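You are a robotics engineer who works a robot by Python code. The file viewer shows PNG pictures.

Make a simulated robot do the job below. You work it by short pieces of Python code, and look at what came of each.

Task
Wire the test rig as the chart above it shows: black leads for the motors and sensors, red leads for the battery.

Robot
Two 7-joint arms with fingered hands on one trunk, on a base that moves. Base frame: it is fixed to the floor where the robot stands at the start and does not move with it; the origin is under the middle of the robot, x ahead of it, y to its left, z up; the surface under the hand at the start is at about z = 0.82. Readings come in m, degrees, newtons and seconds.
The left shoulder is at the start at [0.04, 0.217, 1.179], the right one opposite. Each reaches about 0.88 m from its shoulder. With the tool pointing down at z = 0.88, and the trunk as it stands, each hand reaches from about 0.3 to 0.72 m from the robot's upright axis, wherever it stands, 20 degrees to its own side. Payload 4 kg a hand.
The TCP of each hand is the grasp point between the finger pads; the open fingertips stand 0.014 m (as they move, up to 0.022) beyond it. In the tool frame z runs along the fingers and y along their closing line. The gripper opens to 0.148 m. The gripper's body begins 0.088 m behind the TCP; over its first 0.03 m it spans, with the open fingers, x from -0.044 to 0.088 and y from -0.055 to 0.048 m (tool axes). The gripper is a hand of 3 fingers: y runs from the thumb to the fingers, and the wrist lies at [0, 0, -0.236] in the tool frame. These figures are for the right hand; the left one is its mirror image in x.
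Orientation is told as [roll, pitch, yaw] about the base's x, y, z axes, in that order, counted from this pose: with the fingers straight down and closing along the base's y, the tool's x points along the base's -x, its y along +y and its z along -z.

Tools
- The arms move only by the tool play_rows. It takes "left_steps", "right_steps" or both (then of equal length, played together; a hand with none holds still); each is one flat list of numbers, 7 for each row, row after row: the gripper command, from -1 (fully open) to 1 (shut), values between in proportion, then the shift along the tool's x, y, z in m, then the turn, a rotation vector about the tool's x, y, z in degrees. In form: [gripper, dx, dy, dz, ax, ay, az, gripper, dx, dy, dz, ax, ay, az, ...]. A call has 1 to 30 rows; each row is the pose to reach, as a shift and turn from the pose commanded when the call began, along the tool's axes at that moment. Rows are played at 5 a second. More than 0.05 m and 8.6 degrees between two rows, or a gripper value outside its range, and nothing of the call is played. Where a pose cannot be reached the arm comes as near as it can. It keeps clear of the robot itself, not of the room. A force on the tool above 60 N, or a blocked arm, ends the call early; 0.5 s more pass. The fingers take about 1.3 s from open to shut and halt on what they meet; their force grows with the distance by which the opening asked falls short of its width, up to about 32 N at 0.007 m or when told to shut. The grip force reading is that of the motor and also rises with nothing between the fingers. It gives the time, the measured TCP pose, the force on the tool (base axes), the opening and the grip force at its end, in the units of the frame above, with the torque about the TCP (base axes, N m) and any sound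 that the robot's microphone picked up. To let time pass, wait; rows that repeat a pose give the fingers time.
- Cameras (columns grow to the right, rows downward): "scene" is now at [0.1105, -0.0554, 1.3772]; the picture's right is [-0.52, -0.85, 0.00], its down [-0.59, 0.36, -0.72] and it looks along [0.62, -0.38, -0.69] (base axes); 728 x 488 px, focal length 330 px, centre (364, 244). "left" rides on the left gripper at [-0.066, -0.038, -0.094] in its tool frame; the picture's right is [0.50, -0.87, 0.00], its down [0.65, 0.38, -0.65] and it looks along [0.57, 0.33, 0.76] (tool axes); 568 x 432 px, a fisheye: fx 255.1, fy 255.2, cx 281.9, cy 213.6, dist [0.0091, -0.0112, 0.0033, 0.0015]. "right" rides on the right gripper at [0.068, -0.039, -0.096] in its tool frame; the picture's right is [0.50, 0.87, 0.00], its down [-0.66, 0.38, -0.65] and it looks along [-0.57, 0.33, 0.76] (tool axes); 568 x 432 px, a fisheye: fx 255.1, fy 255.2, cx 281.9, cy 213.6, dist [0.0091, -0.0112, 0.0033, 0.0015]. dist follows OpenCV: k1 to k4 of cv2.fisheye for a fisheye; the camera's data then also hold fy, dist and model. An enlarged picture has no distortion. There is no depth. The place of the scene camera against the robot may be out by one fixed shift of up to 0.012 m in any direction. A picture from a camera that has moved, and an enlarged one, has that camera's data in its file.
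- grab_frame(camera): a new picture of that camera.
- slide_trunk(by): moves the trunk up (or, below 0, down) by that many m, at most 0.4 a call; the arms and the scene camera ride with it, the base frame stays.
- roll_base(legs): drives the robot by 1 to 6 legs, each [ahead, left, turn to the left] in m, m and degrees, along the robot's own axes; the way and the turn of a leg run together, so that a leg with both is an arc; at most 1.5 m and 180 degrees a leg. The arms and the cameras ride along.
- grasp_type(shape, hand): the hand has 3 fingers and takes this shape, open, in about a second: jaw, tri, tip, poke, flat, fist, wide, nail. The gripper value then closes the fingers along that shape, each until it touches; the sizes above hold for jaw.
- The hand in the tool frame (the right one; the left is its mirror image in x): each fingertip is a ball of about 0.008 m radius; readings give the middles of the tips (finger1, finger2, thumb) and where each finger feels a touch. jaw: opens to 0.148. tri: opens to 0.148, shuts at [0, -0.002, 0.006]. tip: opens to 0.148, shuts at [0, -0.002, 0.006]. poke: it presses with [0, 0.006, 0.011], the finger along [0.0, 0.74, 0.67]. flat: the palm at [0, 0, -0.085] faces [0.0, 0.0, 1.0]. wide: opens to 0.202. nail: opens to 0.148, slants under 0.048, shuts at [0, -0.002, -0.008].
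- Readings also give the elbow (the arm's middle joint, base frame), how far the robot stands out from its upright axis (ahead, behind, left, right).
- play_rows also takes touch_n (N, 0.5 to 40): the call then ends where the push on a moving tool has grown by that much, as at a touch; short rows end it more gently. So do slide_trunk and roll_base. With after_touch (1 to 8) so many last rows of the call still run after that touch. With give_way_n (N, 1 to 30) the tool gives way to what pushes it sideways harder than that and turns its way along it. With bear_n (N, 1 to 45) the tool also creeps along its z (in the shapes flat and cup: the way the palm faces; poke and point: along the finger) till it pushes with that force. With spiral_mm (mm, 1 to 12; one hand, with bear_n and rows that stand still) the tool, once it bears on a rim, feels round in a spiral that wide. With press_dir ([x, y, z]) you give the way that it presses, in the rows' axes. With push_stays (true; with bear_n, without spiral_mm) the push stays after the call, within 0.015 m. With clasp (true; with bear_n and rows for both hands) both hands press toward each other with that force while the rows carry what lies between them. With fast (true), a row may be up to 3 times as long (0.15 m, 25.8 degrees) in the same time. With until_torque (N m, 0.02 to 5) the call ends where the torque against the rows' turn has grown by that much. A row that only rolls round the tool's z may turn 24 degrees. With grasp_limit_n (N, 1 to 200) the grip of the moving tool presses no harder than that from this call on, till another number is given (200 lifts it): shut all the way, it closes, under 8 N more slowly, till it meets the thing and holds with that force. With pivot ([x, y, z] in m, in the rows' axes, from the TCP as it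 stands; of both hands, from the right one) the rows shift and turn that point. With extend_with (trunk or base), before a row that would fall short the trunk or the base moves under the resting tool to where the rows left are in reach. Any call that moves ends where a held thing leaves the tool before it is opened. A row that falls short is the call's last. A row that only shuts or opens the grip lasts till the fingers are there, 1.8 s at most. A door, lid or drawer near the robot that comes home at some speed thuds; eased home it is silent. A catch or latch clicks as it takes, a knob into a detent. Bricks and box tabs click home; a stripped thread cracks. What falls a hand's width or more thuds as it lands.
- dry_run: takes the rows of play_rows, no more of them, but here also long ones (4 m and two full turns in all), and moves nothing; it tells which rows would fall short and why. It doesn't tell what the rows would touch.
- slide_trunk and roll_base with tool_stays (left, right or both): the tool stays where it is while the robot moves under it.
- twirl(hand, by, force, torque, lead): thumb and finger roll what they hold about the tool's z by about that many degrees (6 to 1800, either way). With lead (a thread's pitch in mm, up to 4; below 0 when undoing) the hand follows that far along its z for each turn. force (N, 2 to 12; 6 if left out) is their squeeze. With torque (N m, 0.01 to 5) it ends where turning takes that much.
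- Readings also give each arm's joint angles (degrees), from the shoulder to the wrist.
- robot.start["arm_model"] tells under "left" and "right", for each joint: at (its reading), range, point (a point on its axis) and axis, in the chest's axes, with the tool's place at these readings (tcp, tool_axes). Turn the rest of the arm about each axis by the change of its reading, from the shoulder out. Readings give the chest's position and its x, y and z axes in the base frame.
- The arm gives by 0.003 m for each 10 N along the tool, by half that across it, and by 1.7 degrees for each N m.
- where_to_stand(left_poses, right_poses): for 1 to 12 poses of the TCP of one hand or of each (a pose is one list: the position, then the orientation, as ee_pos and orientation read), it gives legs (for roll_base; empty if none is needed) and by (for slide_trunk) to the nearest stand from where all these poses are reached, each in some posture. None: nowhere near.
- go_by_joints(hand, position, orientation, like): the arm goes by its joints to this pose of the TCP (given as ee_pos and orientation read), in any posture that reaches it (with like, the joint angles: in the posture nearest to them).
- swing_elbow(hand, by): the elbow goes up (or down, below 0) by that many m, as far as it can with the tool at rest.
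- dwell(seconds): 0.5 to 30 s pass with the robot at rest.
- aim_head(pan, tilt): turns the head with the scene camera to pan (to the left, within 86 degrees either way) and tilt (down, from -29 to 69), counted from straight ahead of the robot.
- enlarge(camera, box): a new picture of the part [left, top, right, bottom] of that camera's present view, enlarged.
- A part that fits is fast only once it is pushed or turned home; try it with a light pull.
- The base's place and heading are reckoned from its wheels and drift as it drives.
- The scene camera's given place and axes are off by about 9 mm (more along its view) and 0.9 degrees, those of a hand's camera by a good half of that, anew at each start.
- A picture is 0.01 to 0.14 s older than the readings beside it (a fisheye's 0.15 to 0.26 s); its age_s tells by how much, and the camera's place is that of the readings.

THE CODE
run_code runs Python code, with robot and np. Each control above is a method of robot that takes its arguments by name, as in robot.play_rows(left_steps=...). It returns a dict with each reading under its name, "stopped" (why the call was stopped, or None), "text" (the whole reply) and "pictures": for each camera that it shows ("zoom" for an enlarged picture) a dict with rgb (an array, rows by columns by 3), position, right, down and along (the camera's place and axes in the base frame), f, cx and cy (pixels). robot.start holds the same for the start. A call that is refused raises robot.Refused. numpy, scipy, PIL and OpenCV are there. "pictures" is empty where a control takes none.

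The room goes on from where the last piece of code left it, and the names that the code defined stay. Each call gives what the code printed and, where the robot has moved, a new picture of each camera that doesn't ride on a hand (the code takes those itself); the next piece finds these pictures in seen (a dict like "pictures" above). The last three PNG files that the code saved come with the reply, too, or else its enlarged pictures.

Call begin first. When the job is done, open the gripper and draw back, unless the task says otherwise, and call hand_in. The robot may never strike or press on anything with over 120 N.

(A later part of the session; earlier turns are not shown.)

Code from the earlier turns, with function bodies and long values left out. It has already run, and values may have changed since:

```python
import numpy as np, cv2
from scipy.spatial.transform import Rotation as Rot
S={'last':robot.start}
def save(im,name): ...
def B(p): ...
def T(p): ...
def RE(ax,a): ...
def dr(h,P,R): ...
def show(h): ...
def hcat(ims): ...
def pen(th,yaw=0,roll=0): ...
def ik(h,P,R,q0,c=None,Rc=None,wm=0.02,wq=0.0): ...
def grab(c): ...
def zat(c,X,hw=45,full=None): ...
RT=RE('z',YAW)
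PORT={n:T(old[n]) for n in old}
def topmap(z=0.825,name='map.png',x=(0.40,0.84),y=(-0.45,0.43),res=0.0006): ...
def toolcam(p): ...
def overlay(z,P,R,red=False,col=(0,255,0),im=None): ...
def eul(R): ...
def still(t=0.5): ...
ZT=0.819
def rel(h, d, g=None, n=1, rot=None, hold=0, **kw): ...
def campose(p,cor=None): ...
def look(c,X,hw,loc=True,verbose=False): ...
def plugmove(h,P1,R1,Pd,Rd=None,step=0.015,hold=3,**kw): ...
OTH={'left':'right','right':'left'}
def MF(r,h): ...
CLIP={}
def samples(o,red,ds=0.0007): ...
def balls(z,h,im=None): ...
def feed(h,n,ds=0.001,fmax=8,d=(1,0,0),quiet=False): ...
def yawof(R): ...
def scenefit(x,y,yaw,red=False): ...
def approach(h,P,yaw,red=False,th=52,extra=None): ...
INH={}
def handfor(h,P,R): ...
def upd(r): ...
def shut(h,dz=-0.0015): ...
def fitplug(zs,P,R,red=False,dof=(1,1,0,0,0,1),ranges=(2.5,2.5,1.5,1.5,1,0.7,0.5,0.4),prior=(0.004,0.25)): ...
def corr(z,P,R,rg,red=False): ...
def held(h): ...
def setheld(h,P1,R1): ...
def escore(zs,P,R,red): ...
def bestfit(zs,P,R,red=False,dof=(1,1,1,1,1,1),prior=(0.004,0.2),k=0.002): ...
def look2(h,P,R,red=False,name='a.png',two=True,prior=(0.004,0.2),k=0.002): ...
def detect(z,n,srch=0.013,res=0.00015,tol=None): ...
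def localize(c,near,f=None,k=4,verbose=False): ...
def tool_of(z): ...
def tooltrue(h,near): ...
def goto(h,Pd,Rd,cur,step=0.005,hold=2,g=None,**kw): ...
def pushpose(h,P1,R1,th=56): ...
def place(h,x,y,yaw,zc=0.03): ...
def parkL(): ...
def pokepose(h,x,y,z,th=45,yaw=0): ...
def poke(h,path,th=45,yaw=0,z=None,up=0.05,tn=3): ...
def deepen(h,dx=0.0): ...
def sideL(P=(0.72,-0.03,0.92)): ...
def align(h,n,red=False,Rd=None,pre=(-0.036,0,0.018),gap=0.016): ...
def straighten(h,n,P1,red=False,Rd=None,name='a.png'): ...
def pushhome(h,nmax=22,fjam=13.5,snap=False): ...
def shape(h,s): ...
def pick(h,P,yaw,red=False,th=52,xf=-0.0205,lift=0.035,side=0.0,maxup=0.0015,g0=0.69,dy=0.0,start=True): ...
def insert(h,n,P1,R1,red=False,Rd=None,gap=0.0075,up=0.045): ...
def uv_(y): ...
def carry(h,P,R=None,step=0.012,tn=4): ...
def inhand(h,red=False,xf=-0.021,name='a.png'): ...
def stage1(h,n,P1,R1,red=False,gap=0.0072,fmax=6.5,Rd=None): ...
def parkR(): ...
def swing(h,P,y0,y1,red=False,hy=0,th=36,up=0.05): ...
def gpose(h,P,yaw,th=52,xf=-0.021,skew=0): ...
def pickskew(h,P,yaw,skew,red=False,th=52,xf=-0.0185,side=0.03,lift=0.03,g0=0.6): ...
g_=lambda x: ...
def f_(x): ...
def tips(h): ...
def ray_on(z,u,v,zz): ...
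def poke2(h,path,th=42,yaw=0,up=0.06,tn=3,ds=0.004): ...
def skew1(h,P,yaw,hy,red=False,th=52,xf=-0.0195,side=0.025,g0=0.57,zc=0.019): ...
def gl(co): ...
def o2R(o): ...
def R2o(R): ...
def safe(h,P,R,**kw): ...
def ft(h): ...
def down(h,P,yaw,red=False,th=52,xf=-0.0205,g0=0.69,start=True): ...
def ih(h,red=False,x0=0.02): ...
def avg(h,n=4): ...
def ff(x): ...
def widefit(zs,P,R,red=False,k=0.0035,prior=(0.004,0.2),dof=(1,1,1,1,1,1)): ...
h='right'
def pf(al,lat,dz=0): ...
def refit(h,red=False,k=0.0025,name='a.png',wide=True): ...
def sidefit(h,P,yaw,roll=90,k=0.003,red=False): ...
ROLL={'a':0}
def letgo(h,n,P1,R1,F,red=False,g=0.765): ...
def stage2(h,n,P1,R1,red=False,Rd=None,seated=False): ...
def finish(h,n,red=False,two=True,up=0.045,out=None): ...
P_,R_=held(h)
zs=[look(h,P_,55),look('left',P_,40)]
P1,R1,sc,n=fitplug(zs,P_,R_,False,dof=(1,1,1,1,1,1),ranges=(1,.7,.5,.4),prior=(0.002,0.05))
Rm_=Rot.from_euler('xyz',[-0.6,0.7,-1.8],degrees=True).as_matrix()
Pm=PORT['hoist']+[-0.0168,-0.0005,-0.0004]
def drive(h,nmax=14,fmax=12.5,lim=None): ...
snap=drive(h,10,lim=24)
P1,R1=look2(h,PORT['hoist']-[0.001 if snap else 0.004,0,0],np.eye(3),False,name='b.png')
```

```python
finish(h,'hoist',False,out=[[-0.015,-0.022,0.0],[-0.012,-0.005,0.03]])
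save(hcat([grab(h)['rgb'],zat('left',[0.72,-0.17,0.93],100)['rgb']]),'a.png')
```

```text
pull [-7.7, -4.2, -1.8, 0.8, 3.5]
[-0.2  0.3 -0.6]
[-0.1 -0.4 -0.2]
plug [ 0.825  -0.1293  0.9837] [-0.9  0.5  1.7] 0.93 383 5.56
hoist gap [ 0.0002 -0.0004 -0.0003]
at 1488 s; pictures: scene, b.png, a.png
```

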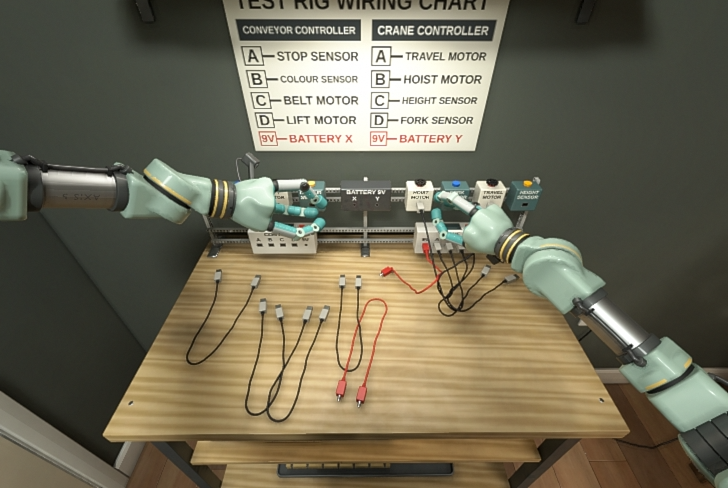

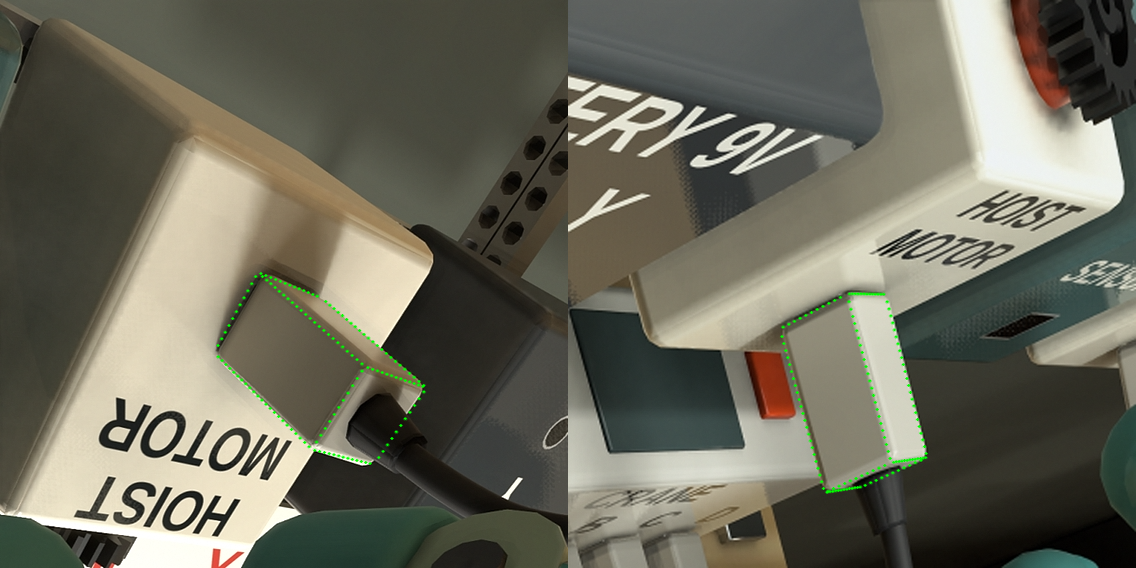

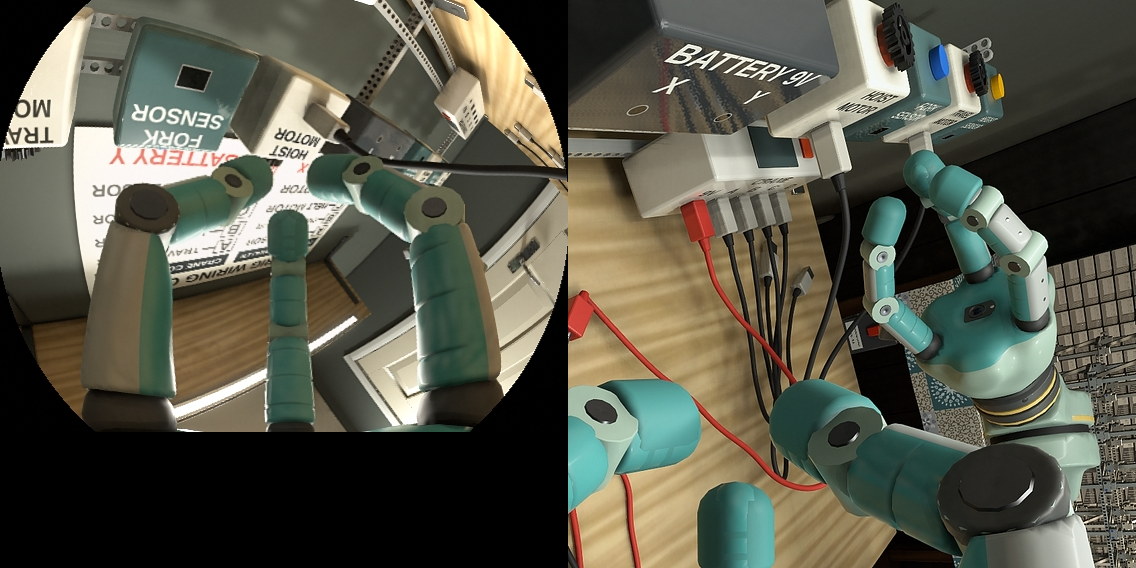

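```python
ROLL['a']=0
carry(h,[0.72,-0.16,1.09],pen(54,0,80),step=0.01)
safe(h,[0.68,-0.2,1.11],pen(58,0,0),g=0.6); parkR(); show(h)
safe('left',[0.66,0.13,1.05],pen(62,-45)); still(0.5)
im=topmap(y=(-0.44,0.06),x=(0.54,0.86),res=0.00035)
f=grab(h); save(zat(h,[0.72,-0.26,0.86],110,f)['rgb'],'a.png')
```

```text
carry [ 0.72 -0.16  1.09] [-0.  -0.4 -0.1] 0.0191
right T pos [ 0.6595 -0.4402  1.0891] ori [-59.8  -0.1  89.8] F [-0.2 -0.1 -0.5] w 0.0303 gf 0.1 elbow [ 0.21 -0.57  1.16] q [63.6, 76.3, -54.4, 113.7, 67.2, -62.2, -119.0]
at 1499 s; pictures: scene, map.png, a.png
```

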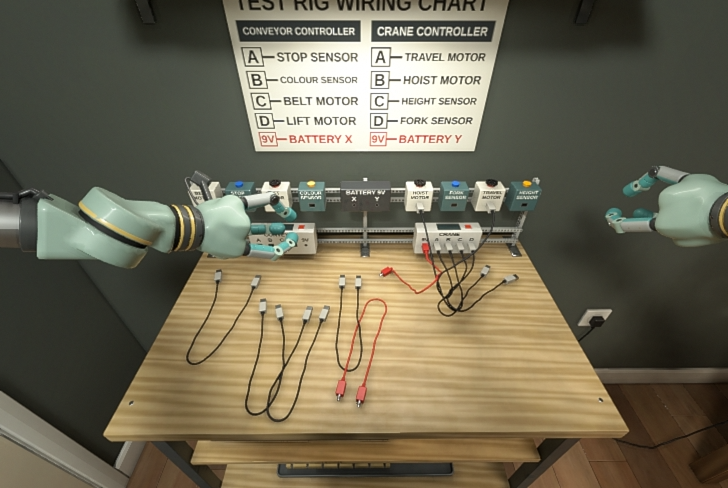

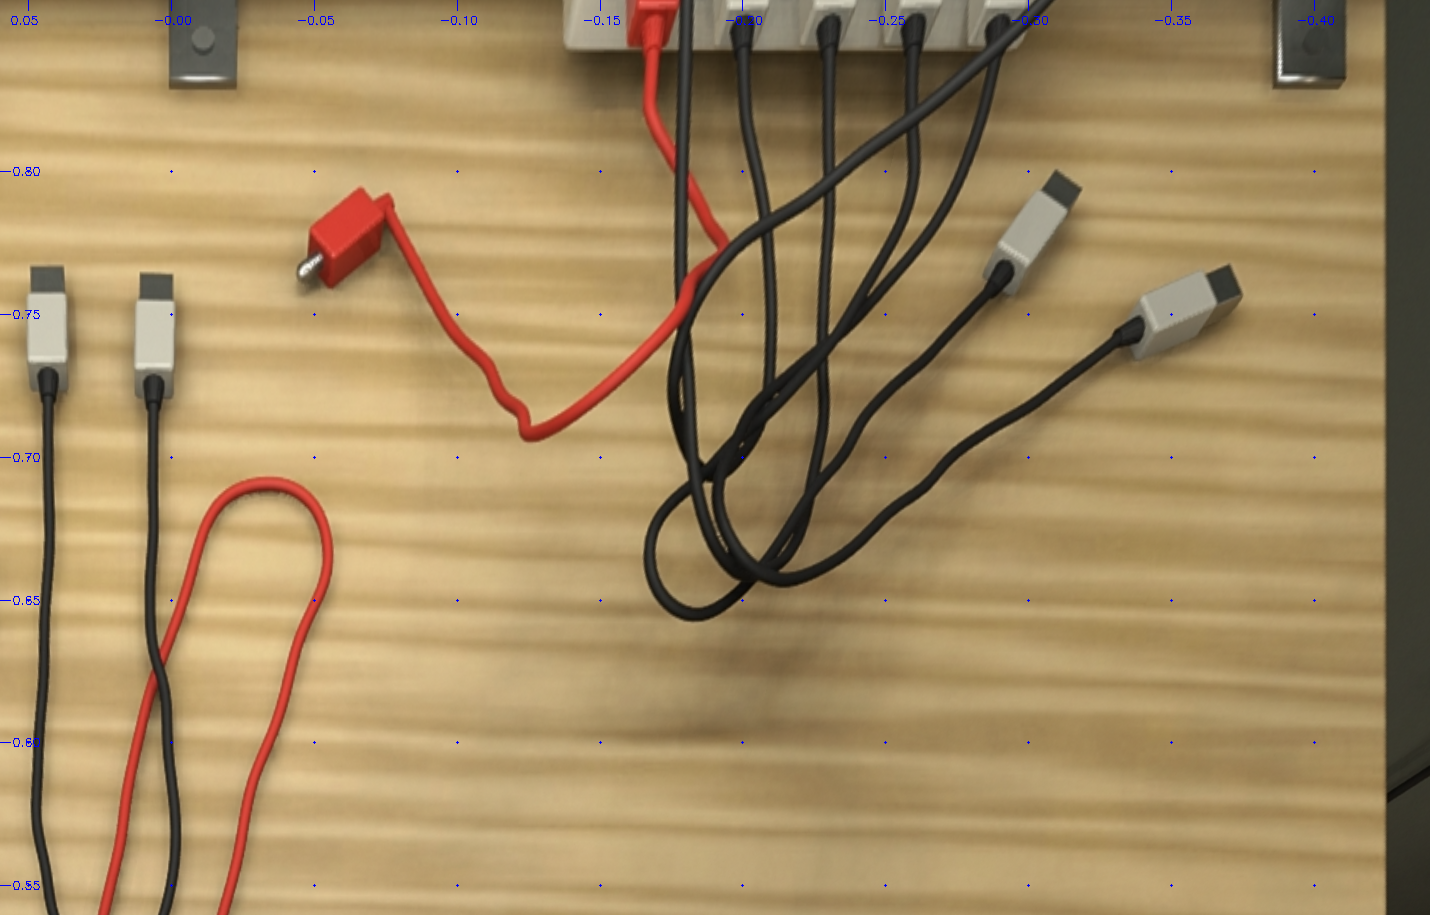

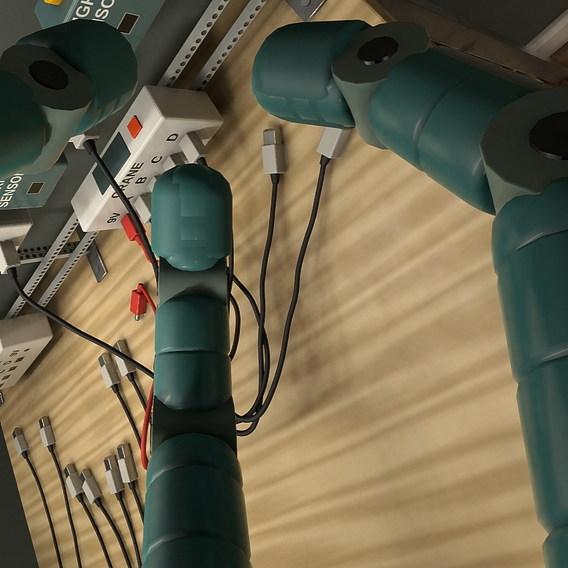

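```python
P,yaw,img=scenefit(0.757,-0.359,-60)
P3,yaw3,img3=scenefit(0.785,-0.305,-42)
for hy in (-35,-45,-55):
    Pg,Rg=gpose(h,P,yaw,52,-0.021,hy-yaw)
    q,e,m,el=ik('right',B(Pg),RT@Rg,np.array([72.7,20.5,-77.5,88.2,44.6,-97.2,-78.6]),wq=0.01); print(hy,q.round(0),round(e,4),round(m,1),T(el).round(2),dr(h,Pg+[0,0,0.05],Rg)[:120].replace('\n',' '))
save(hcat([img,img3]),'a.png')
```

```text
scene [ 0.7542 -0.3598  0.825 ] [  0.    0.  -65.2] 0.95 268
scene [ 0.7847 -0.3054  0.825 ] [  0.    0.  -35.8] 0.97 258
-35 [ 45.  67. -69.  99.  43. -92. -50.] 0.0 45.0 [ 0.41 -0.42  1.08] every row is in reach right fingertips at the last pose, as now bent (base frame): [[0.558, -0.595, 0.878], [0.59, -0.57
-45 [  49.   62.  -70.   95.   51. -104.  -41.] 0.0 49.3 [ 0.43 -0.4   1.07] every row is in reach right fingertips at the last pose, as now bent (base frame): [[0.557, -0.592, 0.878], [0.593, -0.5
-55 [  54.   58.  -74.   89.   59. -113.  -31.] 0.0001 50.8 [ 0.45 -0.38  1.07] every row is in reach right fingertips at the last pose, as now bent (base frame): [[0.557, -0.589, 0.878], [0.595, -0.5
at 1499 s; pictures: scene, a.png
```

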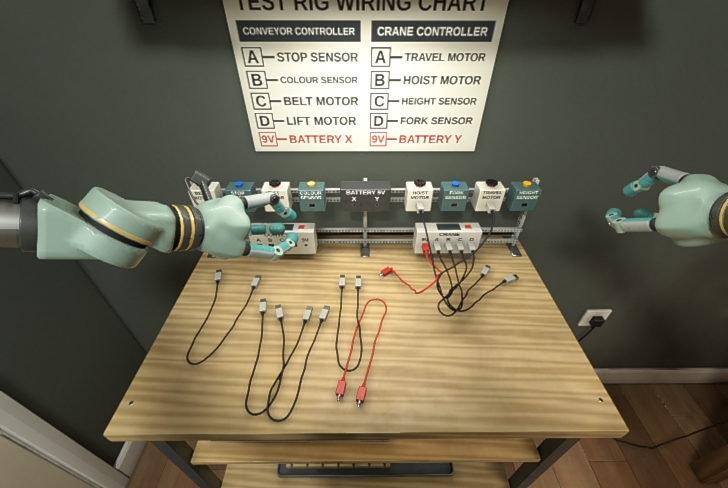

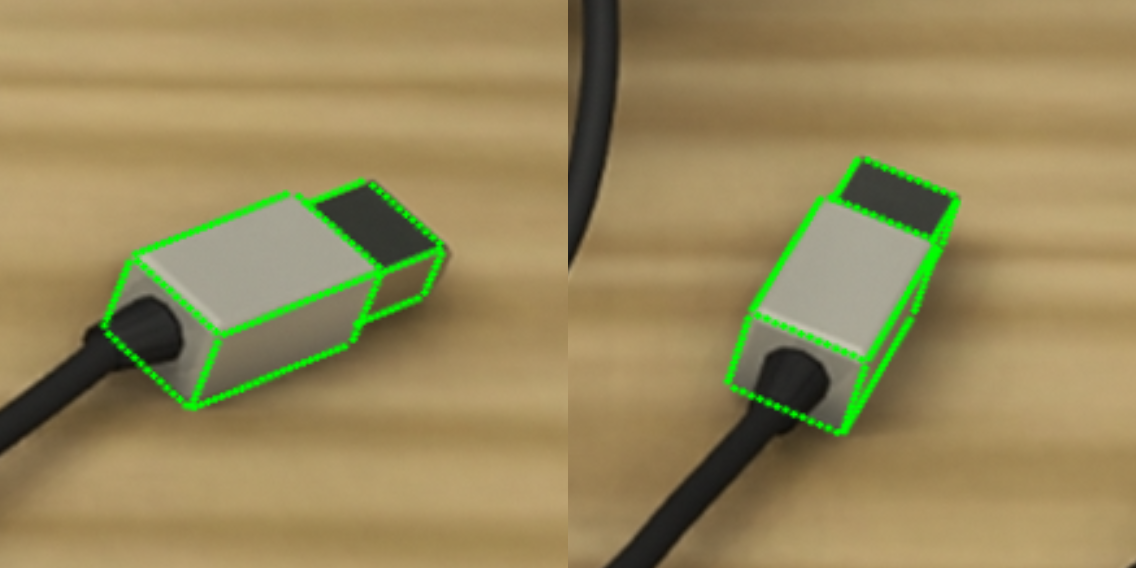

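```python
def sidefit(h,P,yaw,roll=0,k=0.003,red=False,two=False,name='a.png'):
    R=RE('z',yaw)@RE('x',roll); P=np.r_[P[:2],ZT+(0.007 if roll else 0.006)]
    zs=[look(h,P-R[:,0]*0.008,62,loc=False)]+([look(OTH[h],P-R[:,0]*0.008,35)] if two else [])
    P1,R1,sc,n,e=widefit(zs,P,R,red,dof=(1,1,0,0,0,1),k=k,prior=(0.01,0.3)); print('fit',P1.round(4),eul(R1),round(sc,2),n,round(e,2),MF(S['last'],h).round(1))
    tt=(tips(h)-P1)@RE('z',yawof(R1)); print(' tips',tt[:2].round(4).tolist()); S['tt']=tt; S['sc']=sc
    save(hcat([grab(h)['rgb']]+[overlay(z,P1,R1,red) for z in zs]),name); return P1,yawof(R1)
def over(h,P,yaw,hy=None,red=False,roll=0,side=0.0,g0=0.62,zc=0.02,th=52,xf=-0.0215,two=False,top=0.07):
    hy=yaw if hy is None else hy
    Pg,Rg=gpose(h,P,yaw,th,xf,hy-yaw); sv=RE('z',hy)@np.array([0,side,0])
    safe(h,Pg+sv+[0,0,top],Rg,g=g0,step=0.025); still(0.5)
    r=goto(h,Pg+sv+[0,0,zc],Rg,toolcam(grab(h)),step=0.006,hold=0,touch_n=3)
    if r['stopped']: raise RuntimeError('touch')
    if side: r=rel(h,-sv,n=int(abs(side)/0.004)+1,touch_n=3)
    still(0.6); return sidefit(h,P,yaw,roll,red=red,two=two)
def centre(h,yaw,al=-0.017,dz=0.0):
    m=S['tt'][:2].mean(0); lat=-0.001 if h=='right' else 0.001
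    d=RE('z',yaw)@np.array([al-m[0],lat-m[1],0]); d[2]=dz; return rel(h,d,n=max(1,int(np.linalg.norm(d)/0.003)),hold=1,touch_n=3)
def land(h,P,yaw,red=False,roll=0,al=-0.017,two=False):
    centre(h,yaw,al); dz=S['tt'][:2,2].mean()
    r=rel(h,[0,0,-dz-0.002],n=9,touch_n=2); still()
    return sidefit(h,P,yaw,roll,k=0.002,red=red,two=two)
def pinch(h,yaw,al=-0.017,lim=14,lift=(0,0,0.015)):
    if S['tt'][:2,2].mean()>0.0045: raise RuntimeError('too high')
    centre(h,yaw,al,dz=0.0005)
    rel(h,[0,0,0],g=0.72,hold=4); rel(h,[0,0,-0.007],n=8,touch_n=1.5); still(); print(ft(h))
    rel(h,[0,0,0],g=0.79,hold=5,grasp_limit_n=lim); 
    if S['last'][h+'_finger_force']<0.5: rel(h,[0,0,-0.004],n=5,touch_n=1.2); still()
    print(ft(h))
    rel(h,[0,0,0],g=0.9,hold=5,grasp_limit_n=lim); print(ft(h))
    rel(h,[0,0,0.004],n=2); rel(h,[0,0,0],g=1,hold=5,grasp_limit_n=lim); print(ft(h))
    rel(h,lift,n=4,hold=2); print(ft(h))
    INH[h]=(pen(56).T@np.array([0.0225,0.0,-0.0105]),pen(56).T@RE('y',-3))
def ih(h,red=False,name='b.png'):
    P_,R_=held(h); z=look(h,P_,50,loc=False)
    P1,R1,sc,n,e=widefit([z],P_,R_,red,k=0.003,prior=(0.002,0.08)); S['zs']=[z]; print(round(sc,2),n,round(e,2),end=' '); setheld(h,P1,R1)
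    save(hcat([grab(h)['rgb'],overlay(z,P1,R1,red)]),name)
Pg,Rg=gpose(h,P,yaw,52,-0.021,-48-yaw)
safe(h,[0.72,-0.38,1.06],pen(52,-40)); safe(h,[Pg[0]-0.005,Pg[1]-0.02,0.95],Rg,step=0.02)
P,yaw=over(h,P,yaw,-48,side=-0.012); show(h)
```

```text
fit [ 0.7529 -0.358   0.825 ] [  0.    0.  -66.8] 0.97 172 5.2 [0.  0.1 0.2]
 tips [[-0.0131, -0.0194, 0.021], [-0.0247, 0.0165, 0.0197]]
right T pos [ 0.7459 -0.3411  0.8607] ori [-51.7   0.   42.1] F [-0.4 -0.3 -0.4] w 0.0294 gf 0.1 elbow [ 0.4  -0.38  1.04] q [60.9, 29.6, -72.3, 78.2, 48.4, -109.3, -50.9]
at 1510 s; pictures: scene, a.png
```

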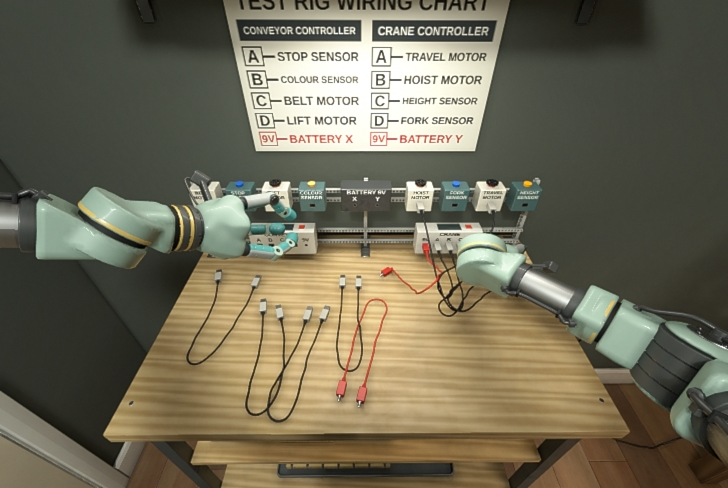

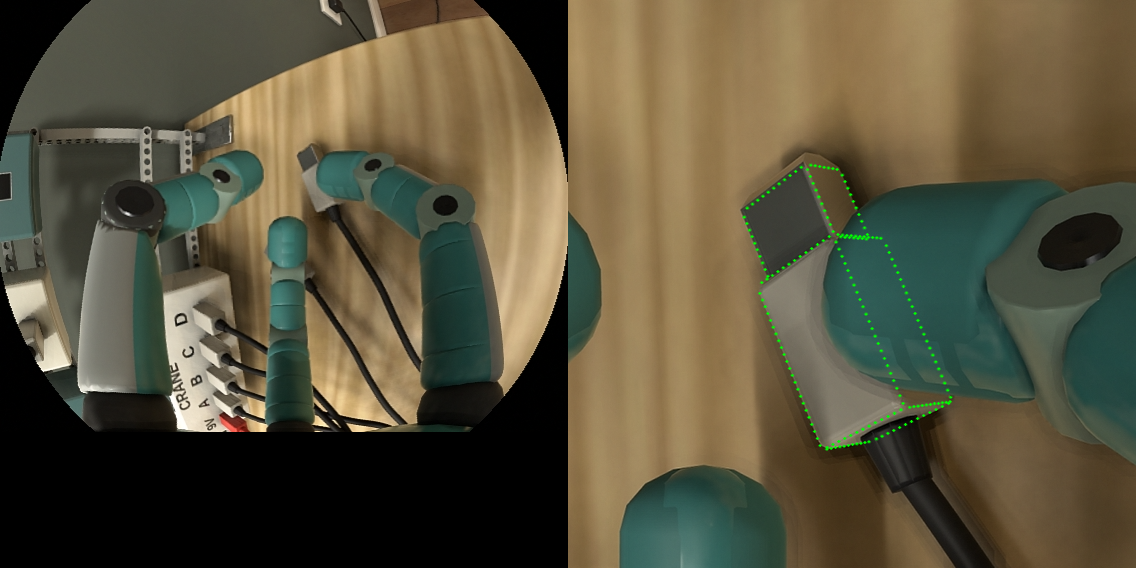

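```python
rel(h,[0,0,0],n=2,rot=[0,0,-5],hold=1); S['tt']=(tips(h)-P)@RE('z',yaw)
P,yaw=land(h,P,yaw,al=-0.017); print(ft(h))
```

```text
STOP stopped in row 8 (right hand): the force on the tool changed by as much as was asked; the commanded pose now lies on the row's line, as far along as the tool got
fit [ 0.753  -0.3577  0.825 ] [  0.    0.  -66.7] 0.86 227 5.03 [-0.1 -0.  -0.3]
 tips [[-0.0122, -0.0199, 0.0057], [-0.0204, 0.0169, 0.0042]]
w 0.0294 f 0.1 r=[0.0213 0.0219 0.0217] z=[0.0049 0.0063 0.0054] F=[-0.1 -0.  -0.3] touch=None
at 1514 s; pictures: scene, a.png
```

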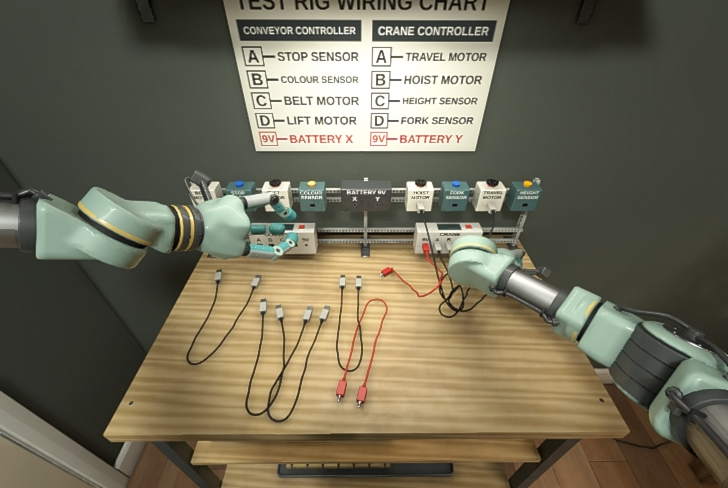

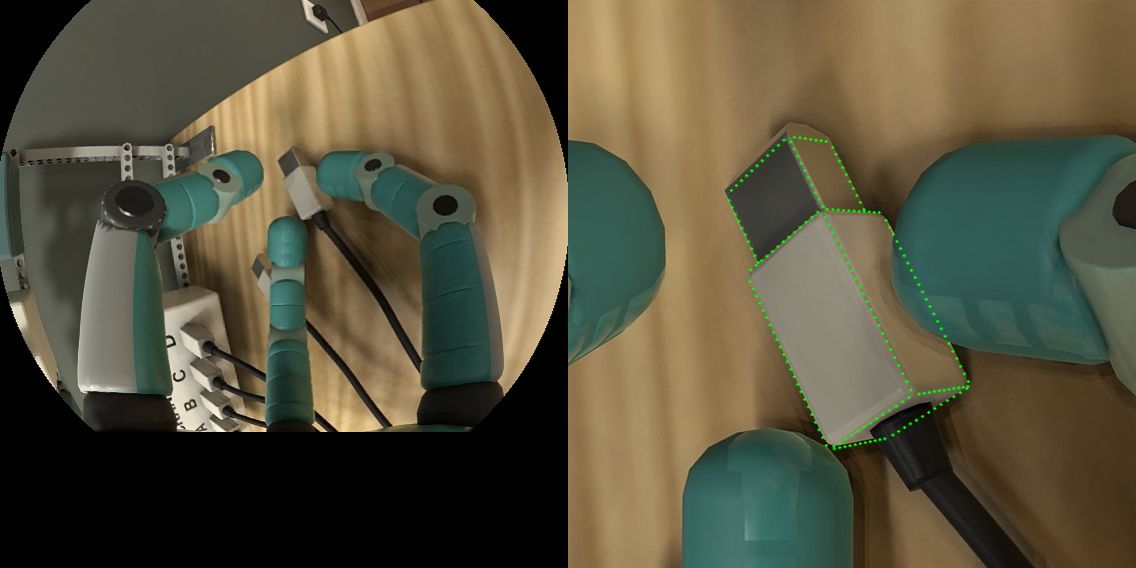

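```python
r=rel(h,[0,0,-0.006],n=6,touch_n=2.2); still(); S['tt']=(tips(h)-P)@RE('z',yaw); print(S['tt'][:2].round(4),ft(h))
pinch(h,yaw,al=-0.0165); ih(h)
```

```text
[[-0.0114 -0.0192  0.0008]
 [-0.0206  0.0178 -0.    ]] w 0.0278 f 0.1 r=[0.0215 0.0216 0.0217] z=[0.006  0.0064 0.0054] F=[0.3 0.6 2.1] touch=[[0.0219, 0.0164, 0.0106], [-0.0216, 0.0167, 0.0108], None]
STOP stopped in row 5 (right hand): the held thing left the tool; the commanded pose is now the measured one
STOP stopped in row 4 (right hand): the force on the tool changed by as much as was asked; the commanded pose now lies on the row's line, as far along as the tool got
w 0.0203 f 0.0 r=[0.0172 0.0178 0.0186] z=[0.0046 0.0051 0.0059] F=[0.  0.1 0.7] touch=[[0.0179, 0.0166, 0.0109], None, None]
STOP stopped in row 5 (right hand): the force on the tool changed by as much as was asked; the commanded pose now lies on the row's line, as far along as the tool got
w 0.0162 f 0.1 r=[0.0167 0.016  0.0165] z=[0.0064 0.006  0.0062] F=[-0.1  0.5  1. ] touch=[[0.0102, 0.0102, 0.0074], [-0.0099, 0.0098, 0.0073], None]
w 0.0145 f 14.4 r=[0.0125 0.0127 0.0068] z=[0.004  0.0041 0.0009] F=[0.  0.1 0.3] touch=[[0.007, 0.0035, 0.0037], [-0.0069, 0.0033, 0.0042], [0.001, -0.0013, 0.0047]]
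w 0.0145 f 13.7 r=[0.0125 0.0127 0.0064] z=[0.004  0.0043 0.001 ] F=[ 0.1 -0.  -0. ] touch=[[0.0077, 0.0022, 0.0036], [-0.006, 0.0048, 0.0036], [0.0003, -0.0018, 0.0056]]
w 0.0134 f 14.3 r=[0.0119 0.0127 0.0069] z=[0.0053 0.0043 0.0028] F=[-0.2  0.3  0.3] touch=[[0.0076, 0.0038, 0.0049], [-0.0077, 0.0046, 0.005], [0.0001, -0.0016, 0.006]]
0.9 100 4.63 inhand [ 0.0205 -0.0003 -0.0084] [-0.9 -7.3 -2.8]
at 1531 s; pictures: scene, b.png
```

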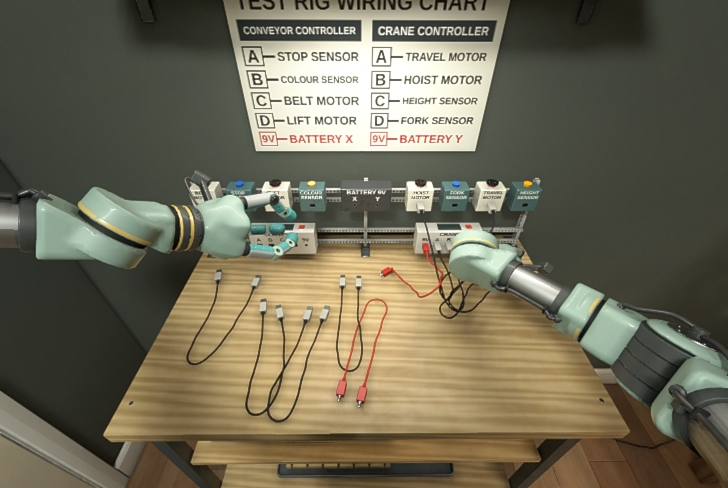

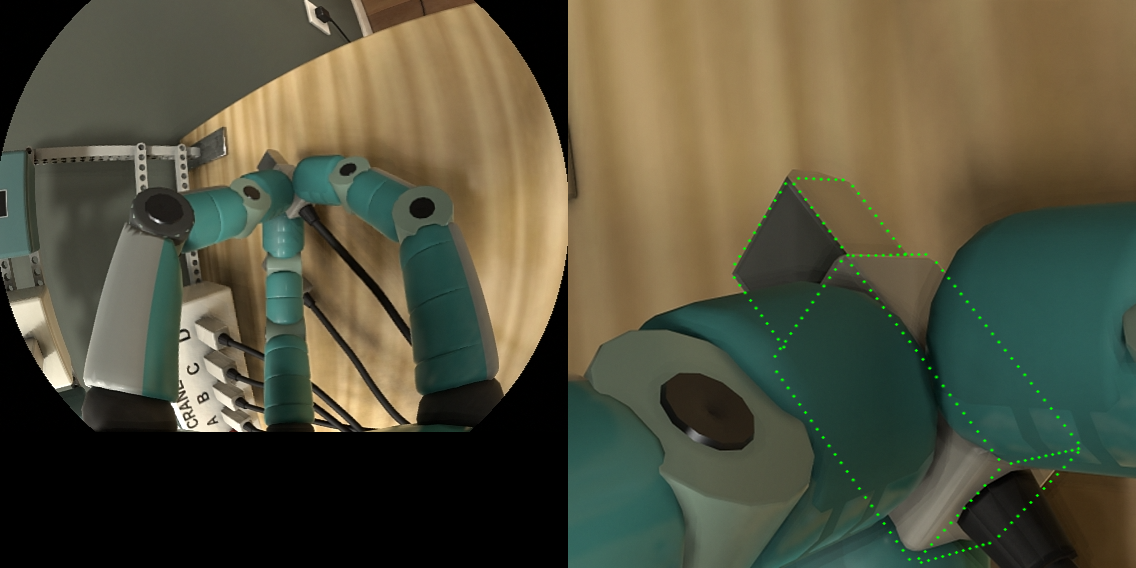

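```python
safe('left',[0.72,0.0,1.045],pen(65,-65))
carry(h,[0.735,-0.345,0.93],pen(51,-40),step=0.01,tn=3); print(ft(h))
carry(h,[0.715,-0.31,1.01],pen(52,-20),step=0.01,tn=3); print(ft(h))
carry(h,[0.72,-0.25,1.035],pen(52,-5),step=0.01,tn=3); print(ft(h))
Ph,Rh=handfor(h,PORT['fork']+[-0.05,0,0.015],np.eye(3)); carry(h,Ph,Rh,step=0.008,tn=3); print(ft(h))
P1,R1=refit(h,wide=False); show(h)
save(hcat([grab(h)['rgb'],zat('left',[0.72,-0.22,0.93],90)['rgb']]),'b.png')
```

```text
carry [ 0.735 -0.345  0.93 ] [-0.7  1.   0.5] 0.0134
w 0.0134 f 14.1 r=[0.0119 0.0125 0.0069] z=[0.0053 0.0042 0.0028] F=[-0.7  1.   0.5] touch=[[0.0066, 0.0038, 0.0046], [-0.0064, 0.005, 0.0039], [0.0002, -0.0016, 0.0058]]
carry [ 0.715 -0.31   1.01 ] [-0.7  0.3  0.1] 0.0138
w 0.0138 f 14.4 r=[0.0119 0.0125 0.0069] z=[0.0053 0.0042 0.0028] F=[-0.7  0.3  0.1] touch=[[0.0065, 0.0039, 0.005], [-0.007, 0.0052, 0.0041], [-0.0004, -0.0016, 0.0066]]
carry [ 0.72  -0.25   1.035] [0.6 1.1 0.4] 0.0153
w 0.0153 f 14.4 r=[0.0119 0.0125 0.0081] z=[0.0053 0.0042 0.0018] F=[0.6 1.1 0.4] touch=[[0.0069, 0.0032, 0.005], [-0.0074, 0.0041, 0.0035], [-0.0005, -0.0038, 0.0057]]
carry [ 0.756 -0.208  1.01 ] [ 0.3 -0.3  0.2] 0.0139
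w 0.0139 f 13.4 r=[0.0119 0.0125 0.0081] z=[0.0053 0.0042 0.0018] F=[ 0.3 -0.3  0.2] touch=[[0.0069, 0.0041, 0.0049], [-0.007, 0.0036, 0.0033], [0.0, -0.0013, 0.0069]]
plug [ 0.7745 -0.2079  0.9966] [-1.   2.3  2.6] 0.92 274 5.31
inhand [ 0.021   0.0005 -0.0095] [-2.3 -4.9 -0.2]
right T pos [ 0.7547 -0.2078  1.0075] ori [-48.8  -1.3  92.7] F [ 0.3 -0.3  0.2] w 0.0139 gf 13.4 elbow [ 0.39 -0.43  1.1 ] q [71.0, 38.3, -65.4, 100.0, 64.2, -87.3, -100.1]
at 1546 s; pictures: scene, a.png, b.png
```

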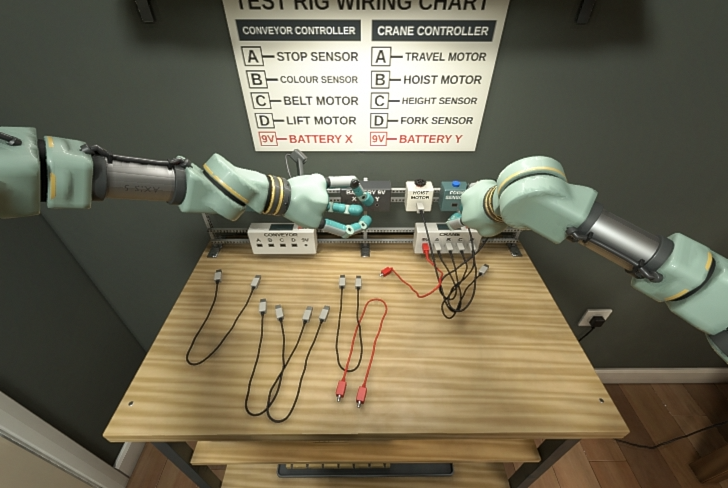

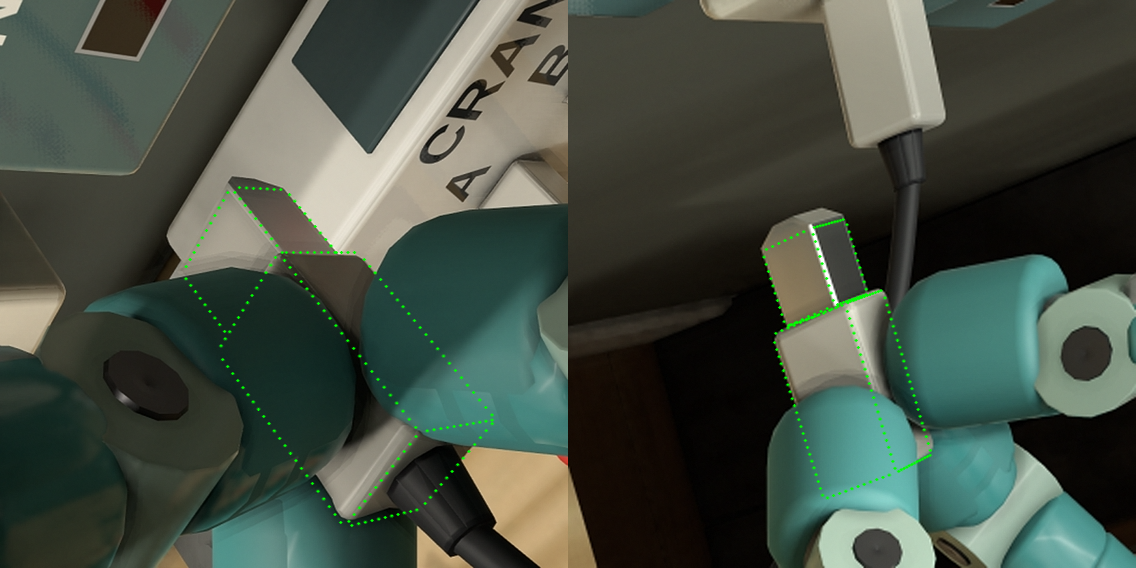

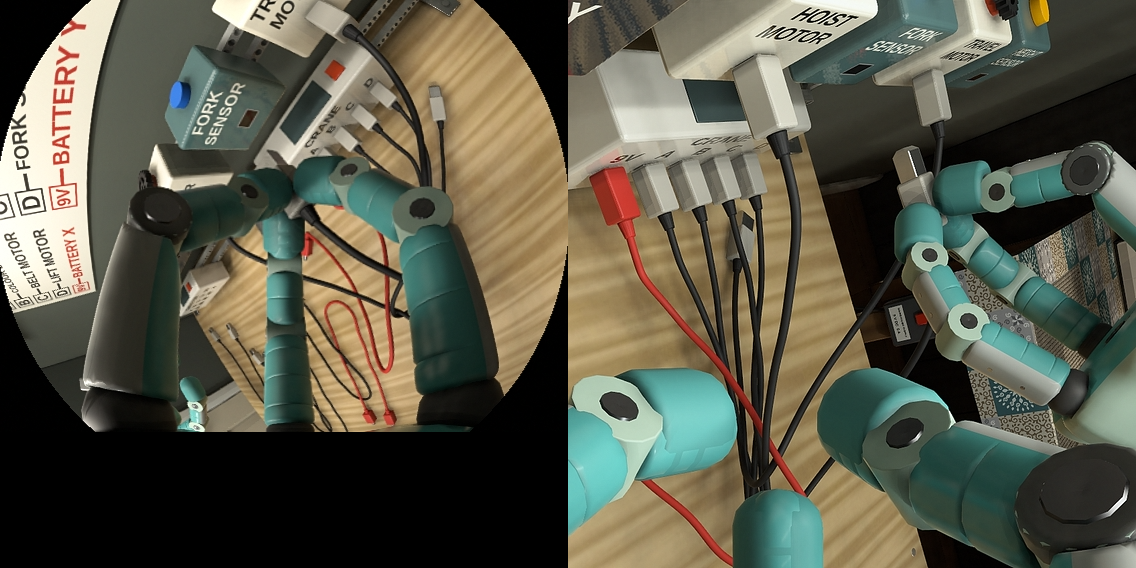

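```python
TEAL={'k':1.10}
def prep(z):
    if 'lab' not in z:
        rgb=z['rgb']; z['lab']=cv2.cvtColor(np.ascontiguousarray(rgb),cv2.COLOR_RGB2LAB).astype(np.float32)*np.array([1,2,2],np.float32)
        f=rgb.astype(np.float32)+4
        teal=(f[...,1]>TEAL['k']*f[...,0])
        z['occ']=cv2.dilate(cv2.morphologyEx(teal.astype(np.uint8),cv2.MORPH_OPEN,np.ones((3,3))),np.ones((9,9)))>0
    return z
def fit2(h,red=False,prior=(0.002,0.04),name='a.png',k=0.0012):
    P_,R_=held(h); f=grab(OTH[h]); dist=np.linalg.norm(campose(f)[0]-P_)
    zs=[z for z in (look(h,P_,55),look(OTH[h],P_,float(np.clip(9/dist,25,55)))) if z is not None]
    out=[]
    for d in ([0,0,0],[k,0,0],[-k,0,0],[0,k,0],[0,-k,0],[0,0,k],[0,0,-k]):
        P1,R1,sc,n=fitplug(zs,P_+np.array(d),R_,red,dof=(1,1,1,1,1,1),ranges=(1.3,1,.7,.5,.4),prior=prior); out.append((min(escore([z],P1,R1,red) for z in zs)+escore(zs,P1,R1,red),P1,R1,sc,n))
    e,P1,R1,sc,n=max(out,key=lambda o:o[0]); S['zs']=zs
    print('plug',P1.round(4),eul(R1),round(sc,2),n,[round(float(escore([z],P1,R1,red)),1) for z in zs],end=' '); setheld(h,P1,R1)
    save(hcat([overlay(z,P1,R1,red) for z in zs]),name); return P1,R1
def align2(h,n,red=False,pre=(-0.034,0,0.003),gap=0.016):
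    CLIP.clear(); I3=np.eye(3)
    Ph,Rh=handfor(h,PORT[n]+pre,I3); carry(h,Ph,Rh,step=0.006,tn=3); still(0.6)
    P1,R1=fit2(h,red,prior=(0.003,0.08),name='b.png',k=0.002)
    Pd=PORT[n]-[gap,0,0]
    r=plugmove(h,P1,R1,Pd-[0.001,0,0],I3,step=0.004,touch_n=3)
    if r['stopped']: raise RuntimeError(r['stopped'])
    P1,R1=fit2(h,red); print('off',(P1-PORT[n]).round(4),MF(r,h).round(1))
    e=P1+R1[:,0]*0.012-PORT[n]
    if np.linalg.norm(e[1:])>0.0006 or np.abs(eul(R1)).max()>2:
        r=plugmove(h,P1,R1,Pd,I3,step=0.004); P1,R1=fit2(h,red)
    print('off',(P1-PORT[n]).round(4),'nose',(P1+R1[:,0]*0.012-PORT[n]).round(4),ft(h)); return P1,R1
TEAL['k']=1.5
P1,R1=align2(h,'fork')
```

```text
carry [ 0.771 -0.208  0.998] [-1.2  0.3  0. ] 0.0132
plug [ 0.791  -0.2085  0.9891] [ 0.2 -0.7  1.3] 0.86 269 [4.9, 5.5] inhand [ 0.0202 -0.0003 -0.0084] [-2.3 -5.4  1. ]
plug [ 0.8078 -0.2078  0.9834] [ 0.  -0.  -0.1] 0.88 273 [4.7, 4.9] inhand [ 0.0205 -0.0001 -0.009 ] [-2.1 -5.3  1.1]
off [-0.017  -0.0009 -0.0006] [ 0.2  0.  -0.2]
plug [ 0.809  -0.2061  0.9841] [-0.4  0.   0.3] 0.88 262 [4.7, 4.7] inhand [ 0.0198 -0.0005 -0.0083] [-2.4 -5.2  1.5]
off [-0.0158  0.0008  0.0001] nose [-0.0038  0.0009  0.0001] w 0.0154 f 14.2 r=[0.0119 0.0125 0.0082] z=[0.0053 0.0042 0.0019] F=[ 0.3  0.2 -0. ] touch=[[0.0068, 0.0044, 0.0048], [-0.0068, 0.004, 0.0042], [0.0002, -0.0017, 0.0061]]
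at 1552 s; pictures: scene, b.png, a.png
```

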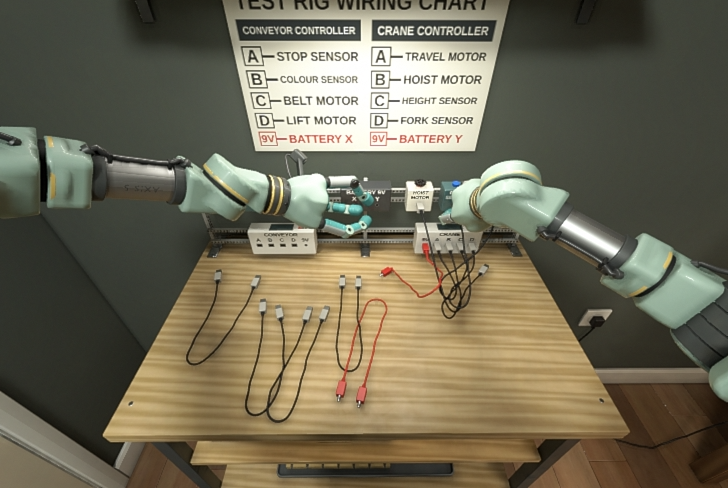

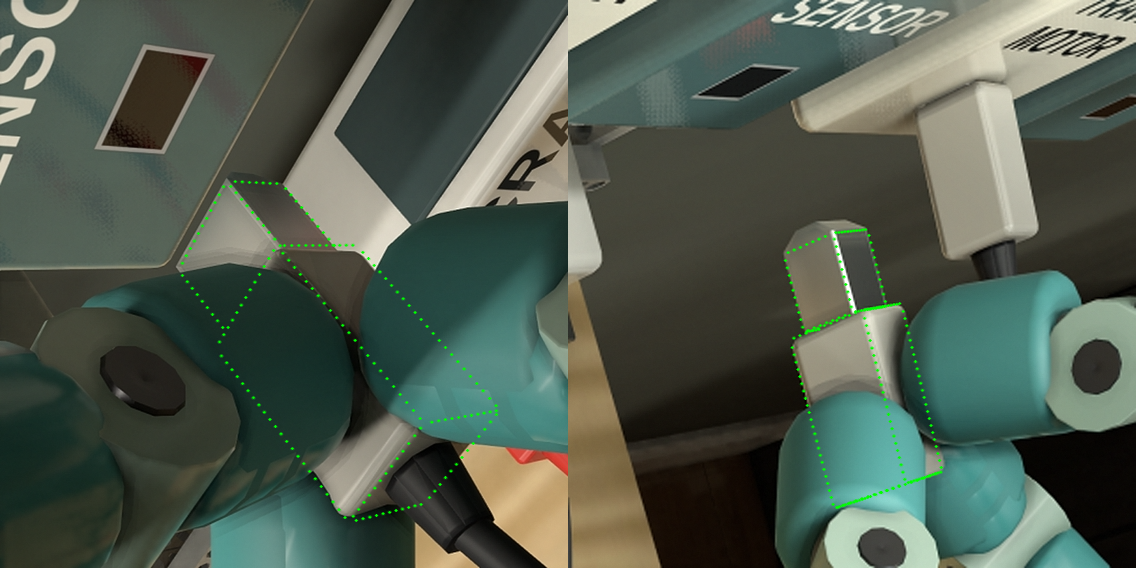

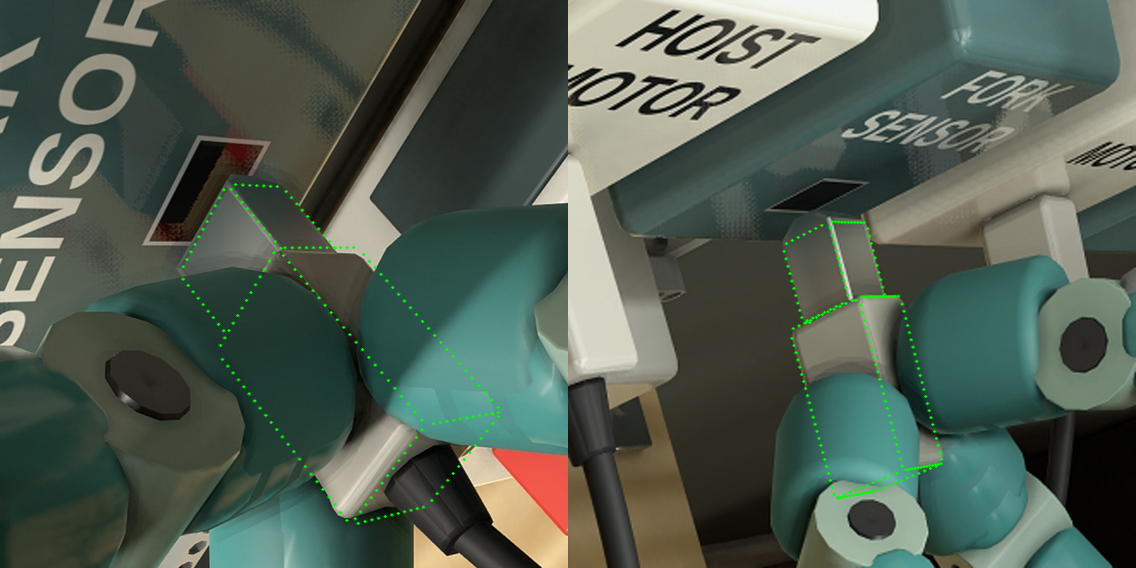

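```python
def push(h,n,P1,R1,red=False,gap=0.006):
    P1,R1,F=stage1(h,n,P1,R1,red,gap=gap)
    if PORT[n][0]-P1[0]>0.0085 or np.linalg.norm((P1-PORT[n])[1:])>0.0022: raise RuntimeError('not in')
    snap=drive(h,11,lim=24); print(ft(h))
    CLIP['x']=0.0; P1,R1=look2(h,PORT[n]-[0.0005 if snap else 0.003,0,0],np.eye(3),red,name='a.png'); print('snap',snap,(P1-PORT[n]).round(4))
    return snap,P1,R1
snap,P1,R1=push(h,'fork',P1,R1)
```

```text
[(0.1, 0.1, -0.4), (0.2, -0.1, -0.4), (-0.1, 0.1, -0.3), (-0.1, 0.0, 0.2), (-0.4, 0.1, 0.0), (-0.2, 0.1, 0.2), (-1.2, -0.3, 0.5), (-2.5, -0.2, 0.2), (-2.8, 0.1, 0.6), (-2.1, 0.3, 0.6), (-2.8, 0.7, 0.3), (-3.4, 0.3, 0.1)] 0.0147
plug [ 0.8182 -0.2072  0.9846] [3.1 0.  1.4] 0.92 190 5.17
in [-0.0066 -0.0003  0.0006]
[(-4.3, -0.2, 1.0), (-5.3, 0.1, 1.1), (-6.2, 0.0, 1.0), (-7.7, -0.4, 1.1), (-8.7, -0.3, 1.0), (-7.4, -0.1, 1.5), (-7.2, -0.7, 0.6), 'snap', (-7.3, -0.3, 0.6), (-8.1, 0.1, 0.0), (-11.0, -0.7, 0.1)]
w 0.0134 f 23.7 r=[0.0119 0.0122 0.0049] z=[0.0036 0.0036 0.002 ] F=[-11.   -0.7   0.1] touch=[[0.0076, 0.0048, 0.0046], [-0.0071, 0.0054, 0.0044], [0.0007, -0.0009, 0.0051]]
plug [ 0.8257 -0.2071  0.9841] [ 0.8 -2.2 -0.5] 0.93 136 4.32
snap True [ 0.0009 -0.0002  0.0001]
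at 1584 s; pictures: scene, b.png, a.png
```

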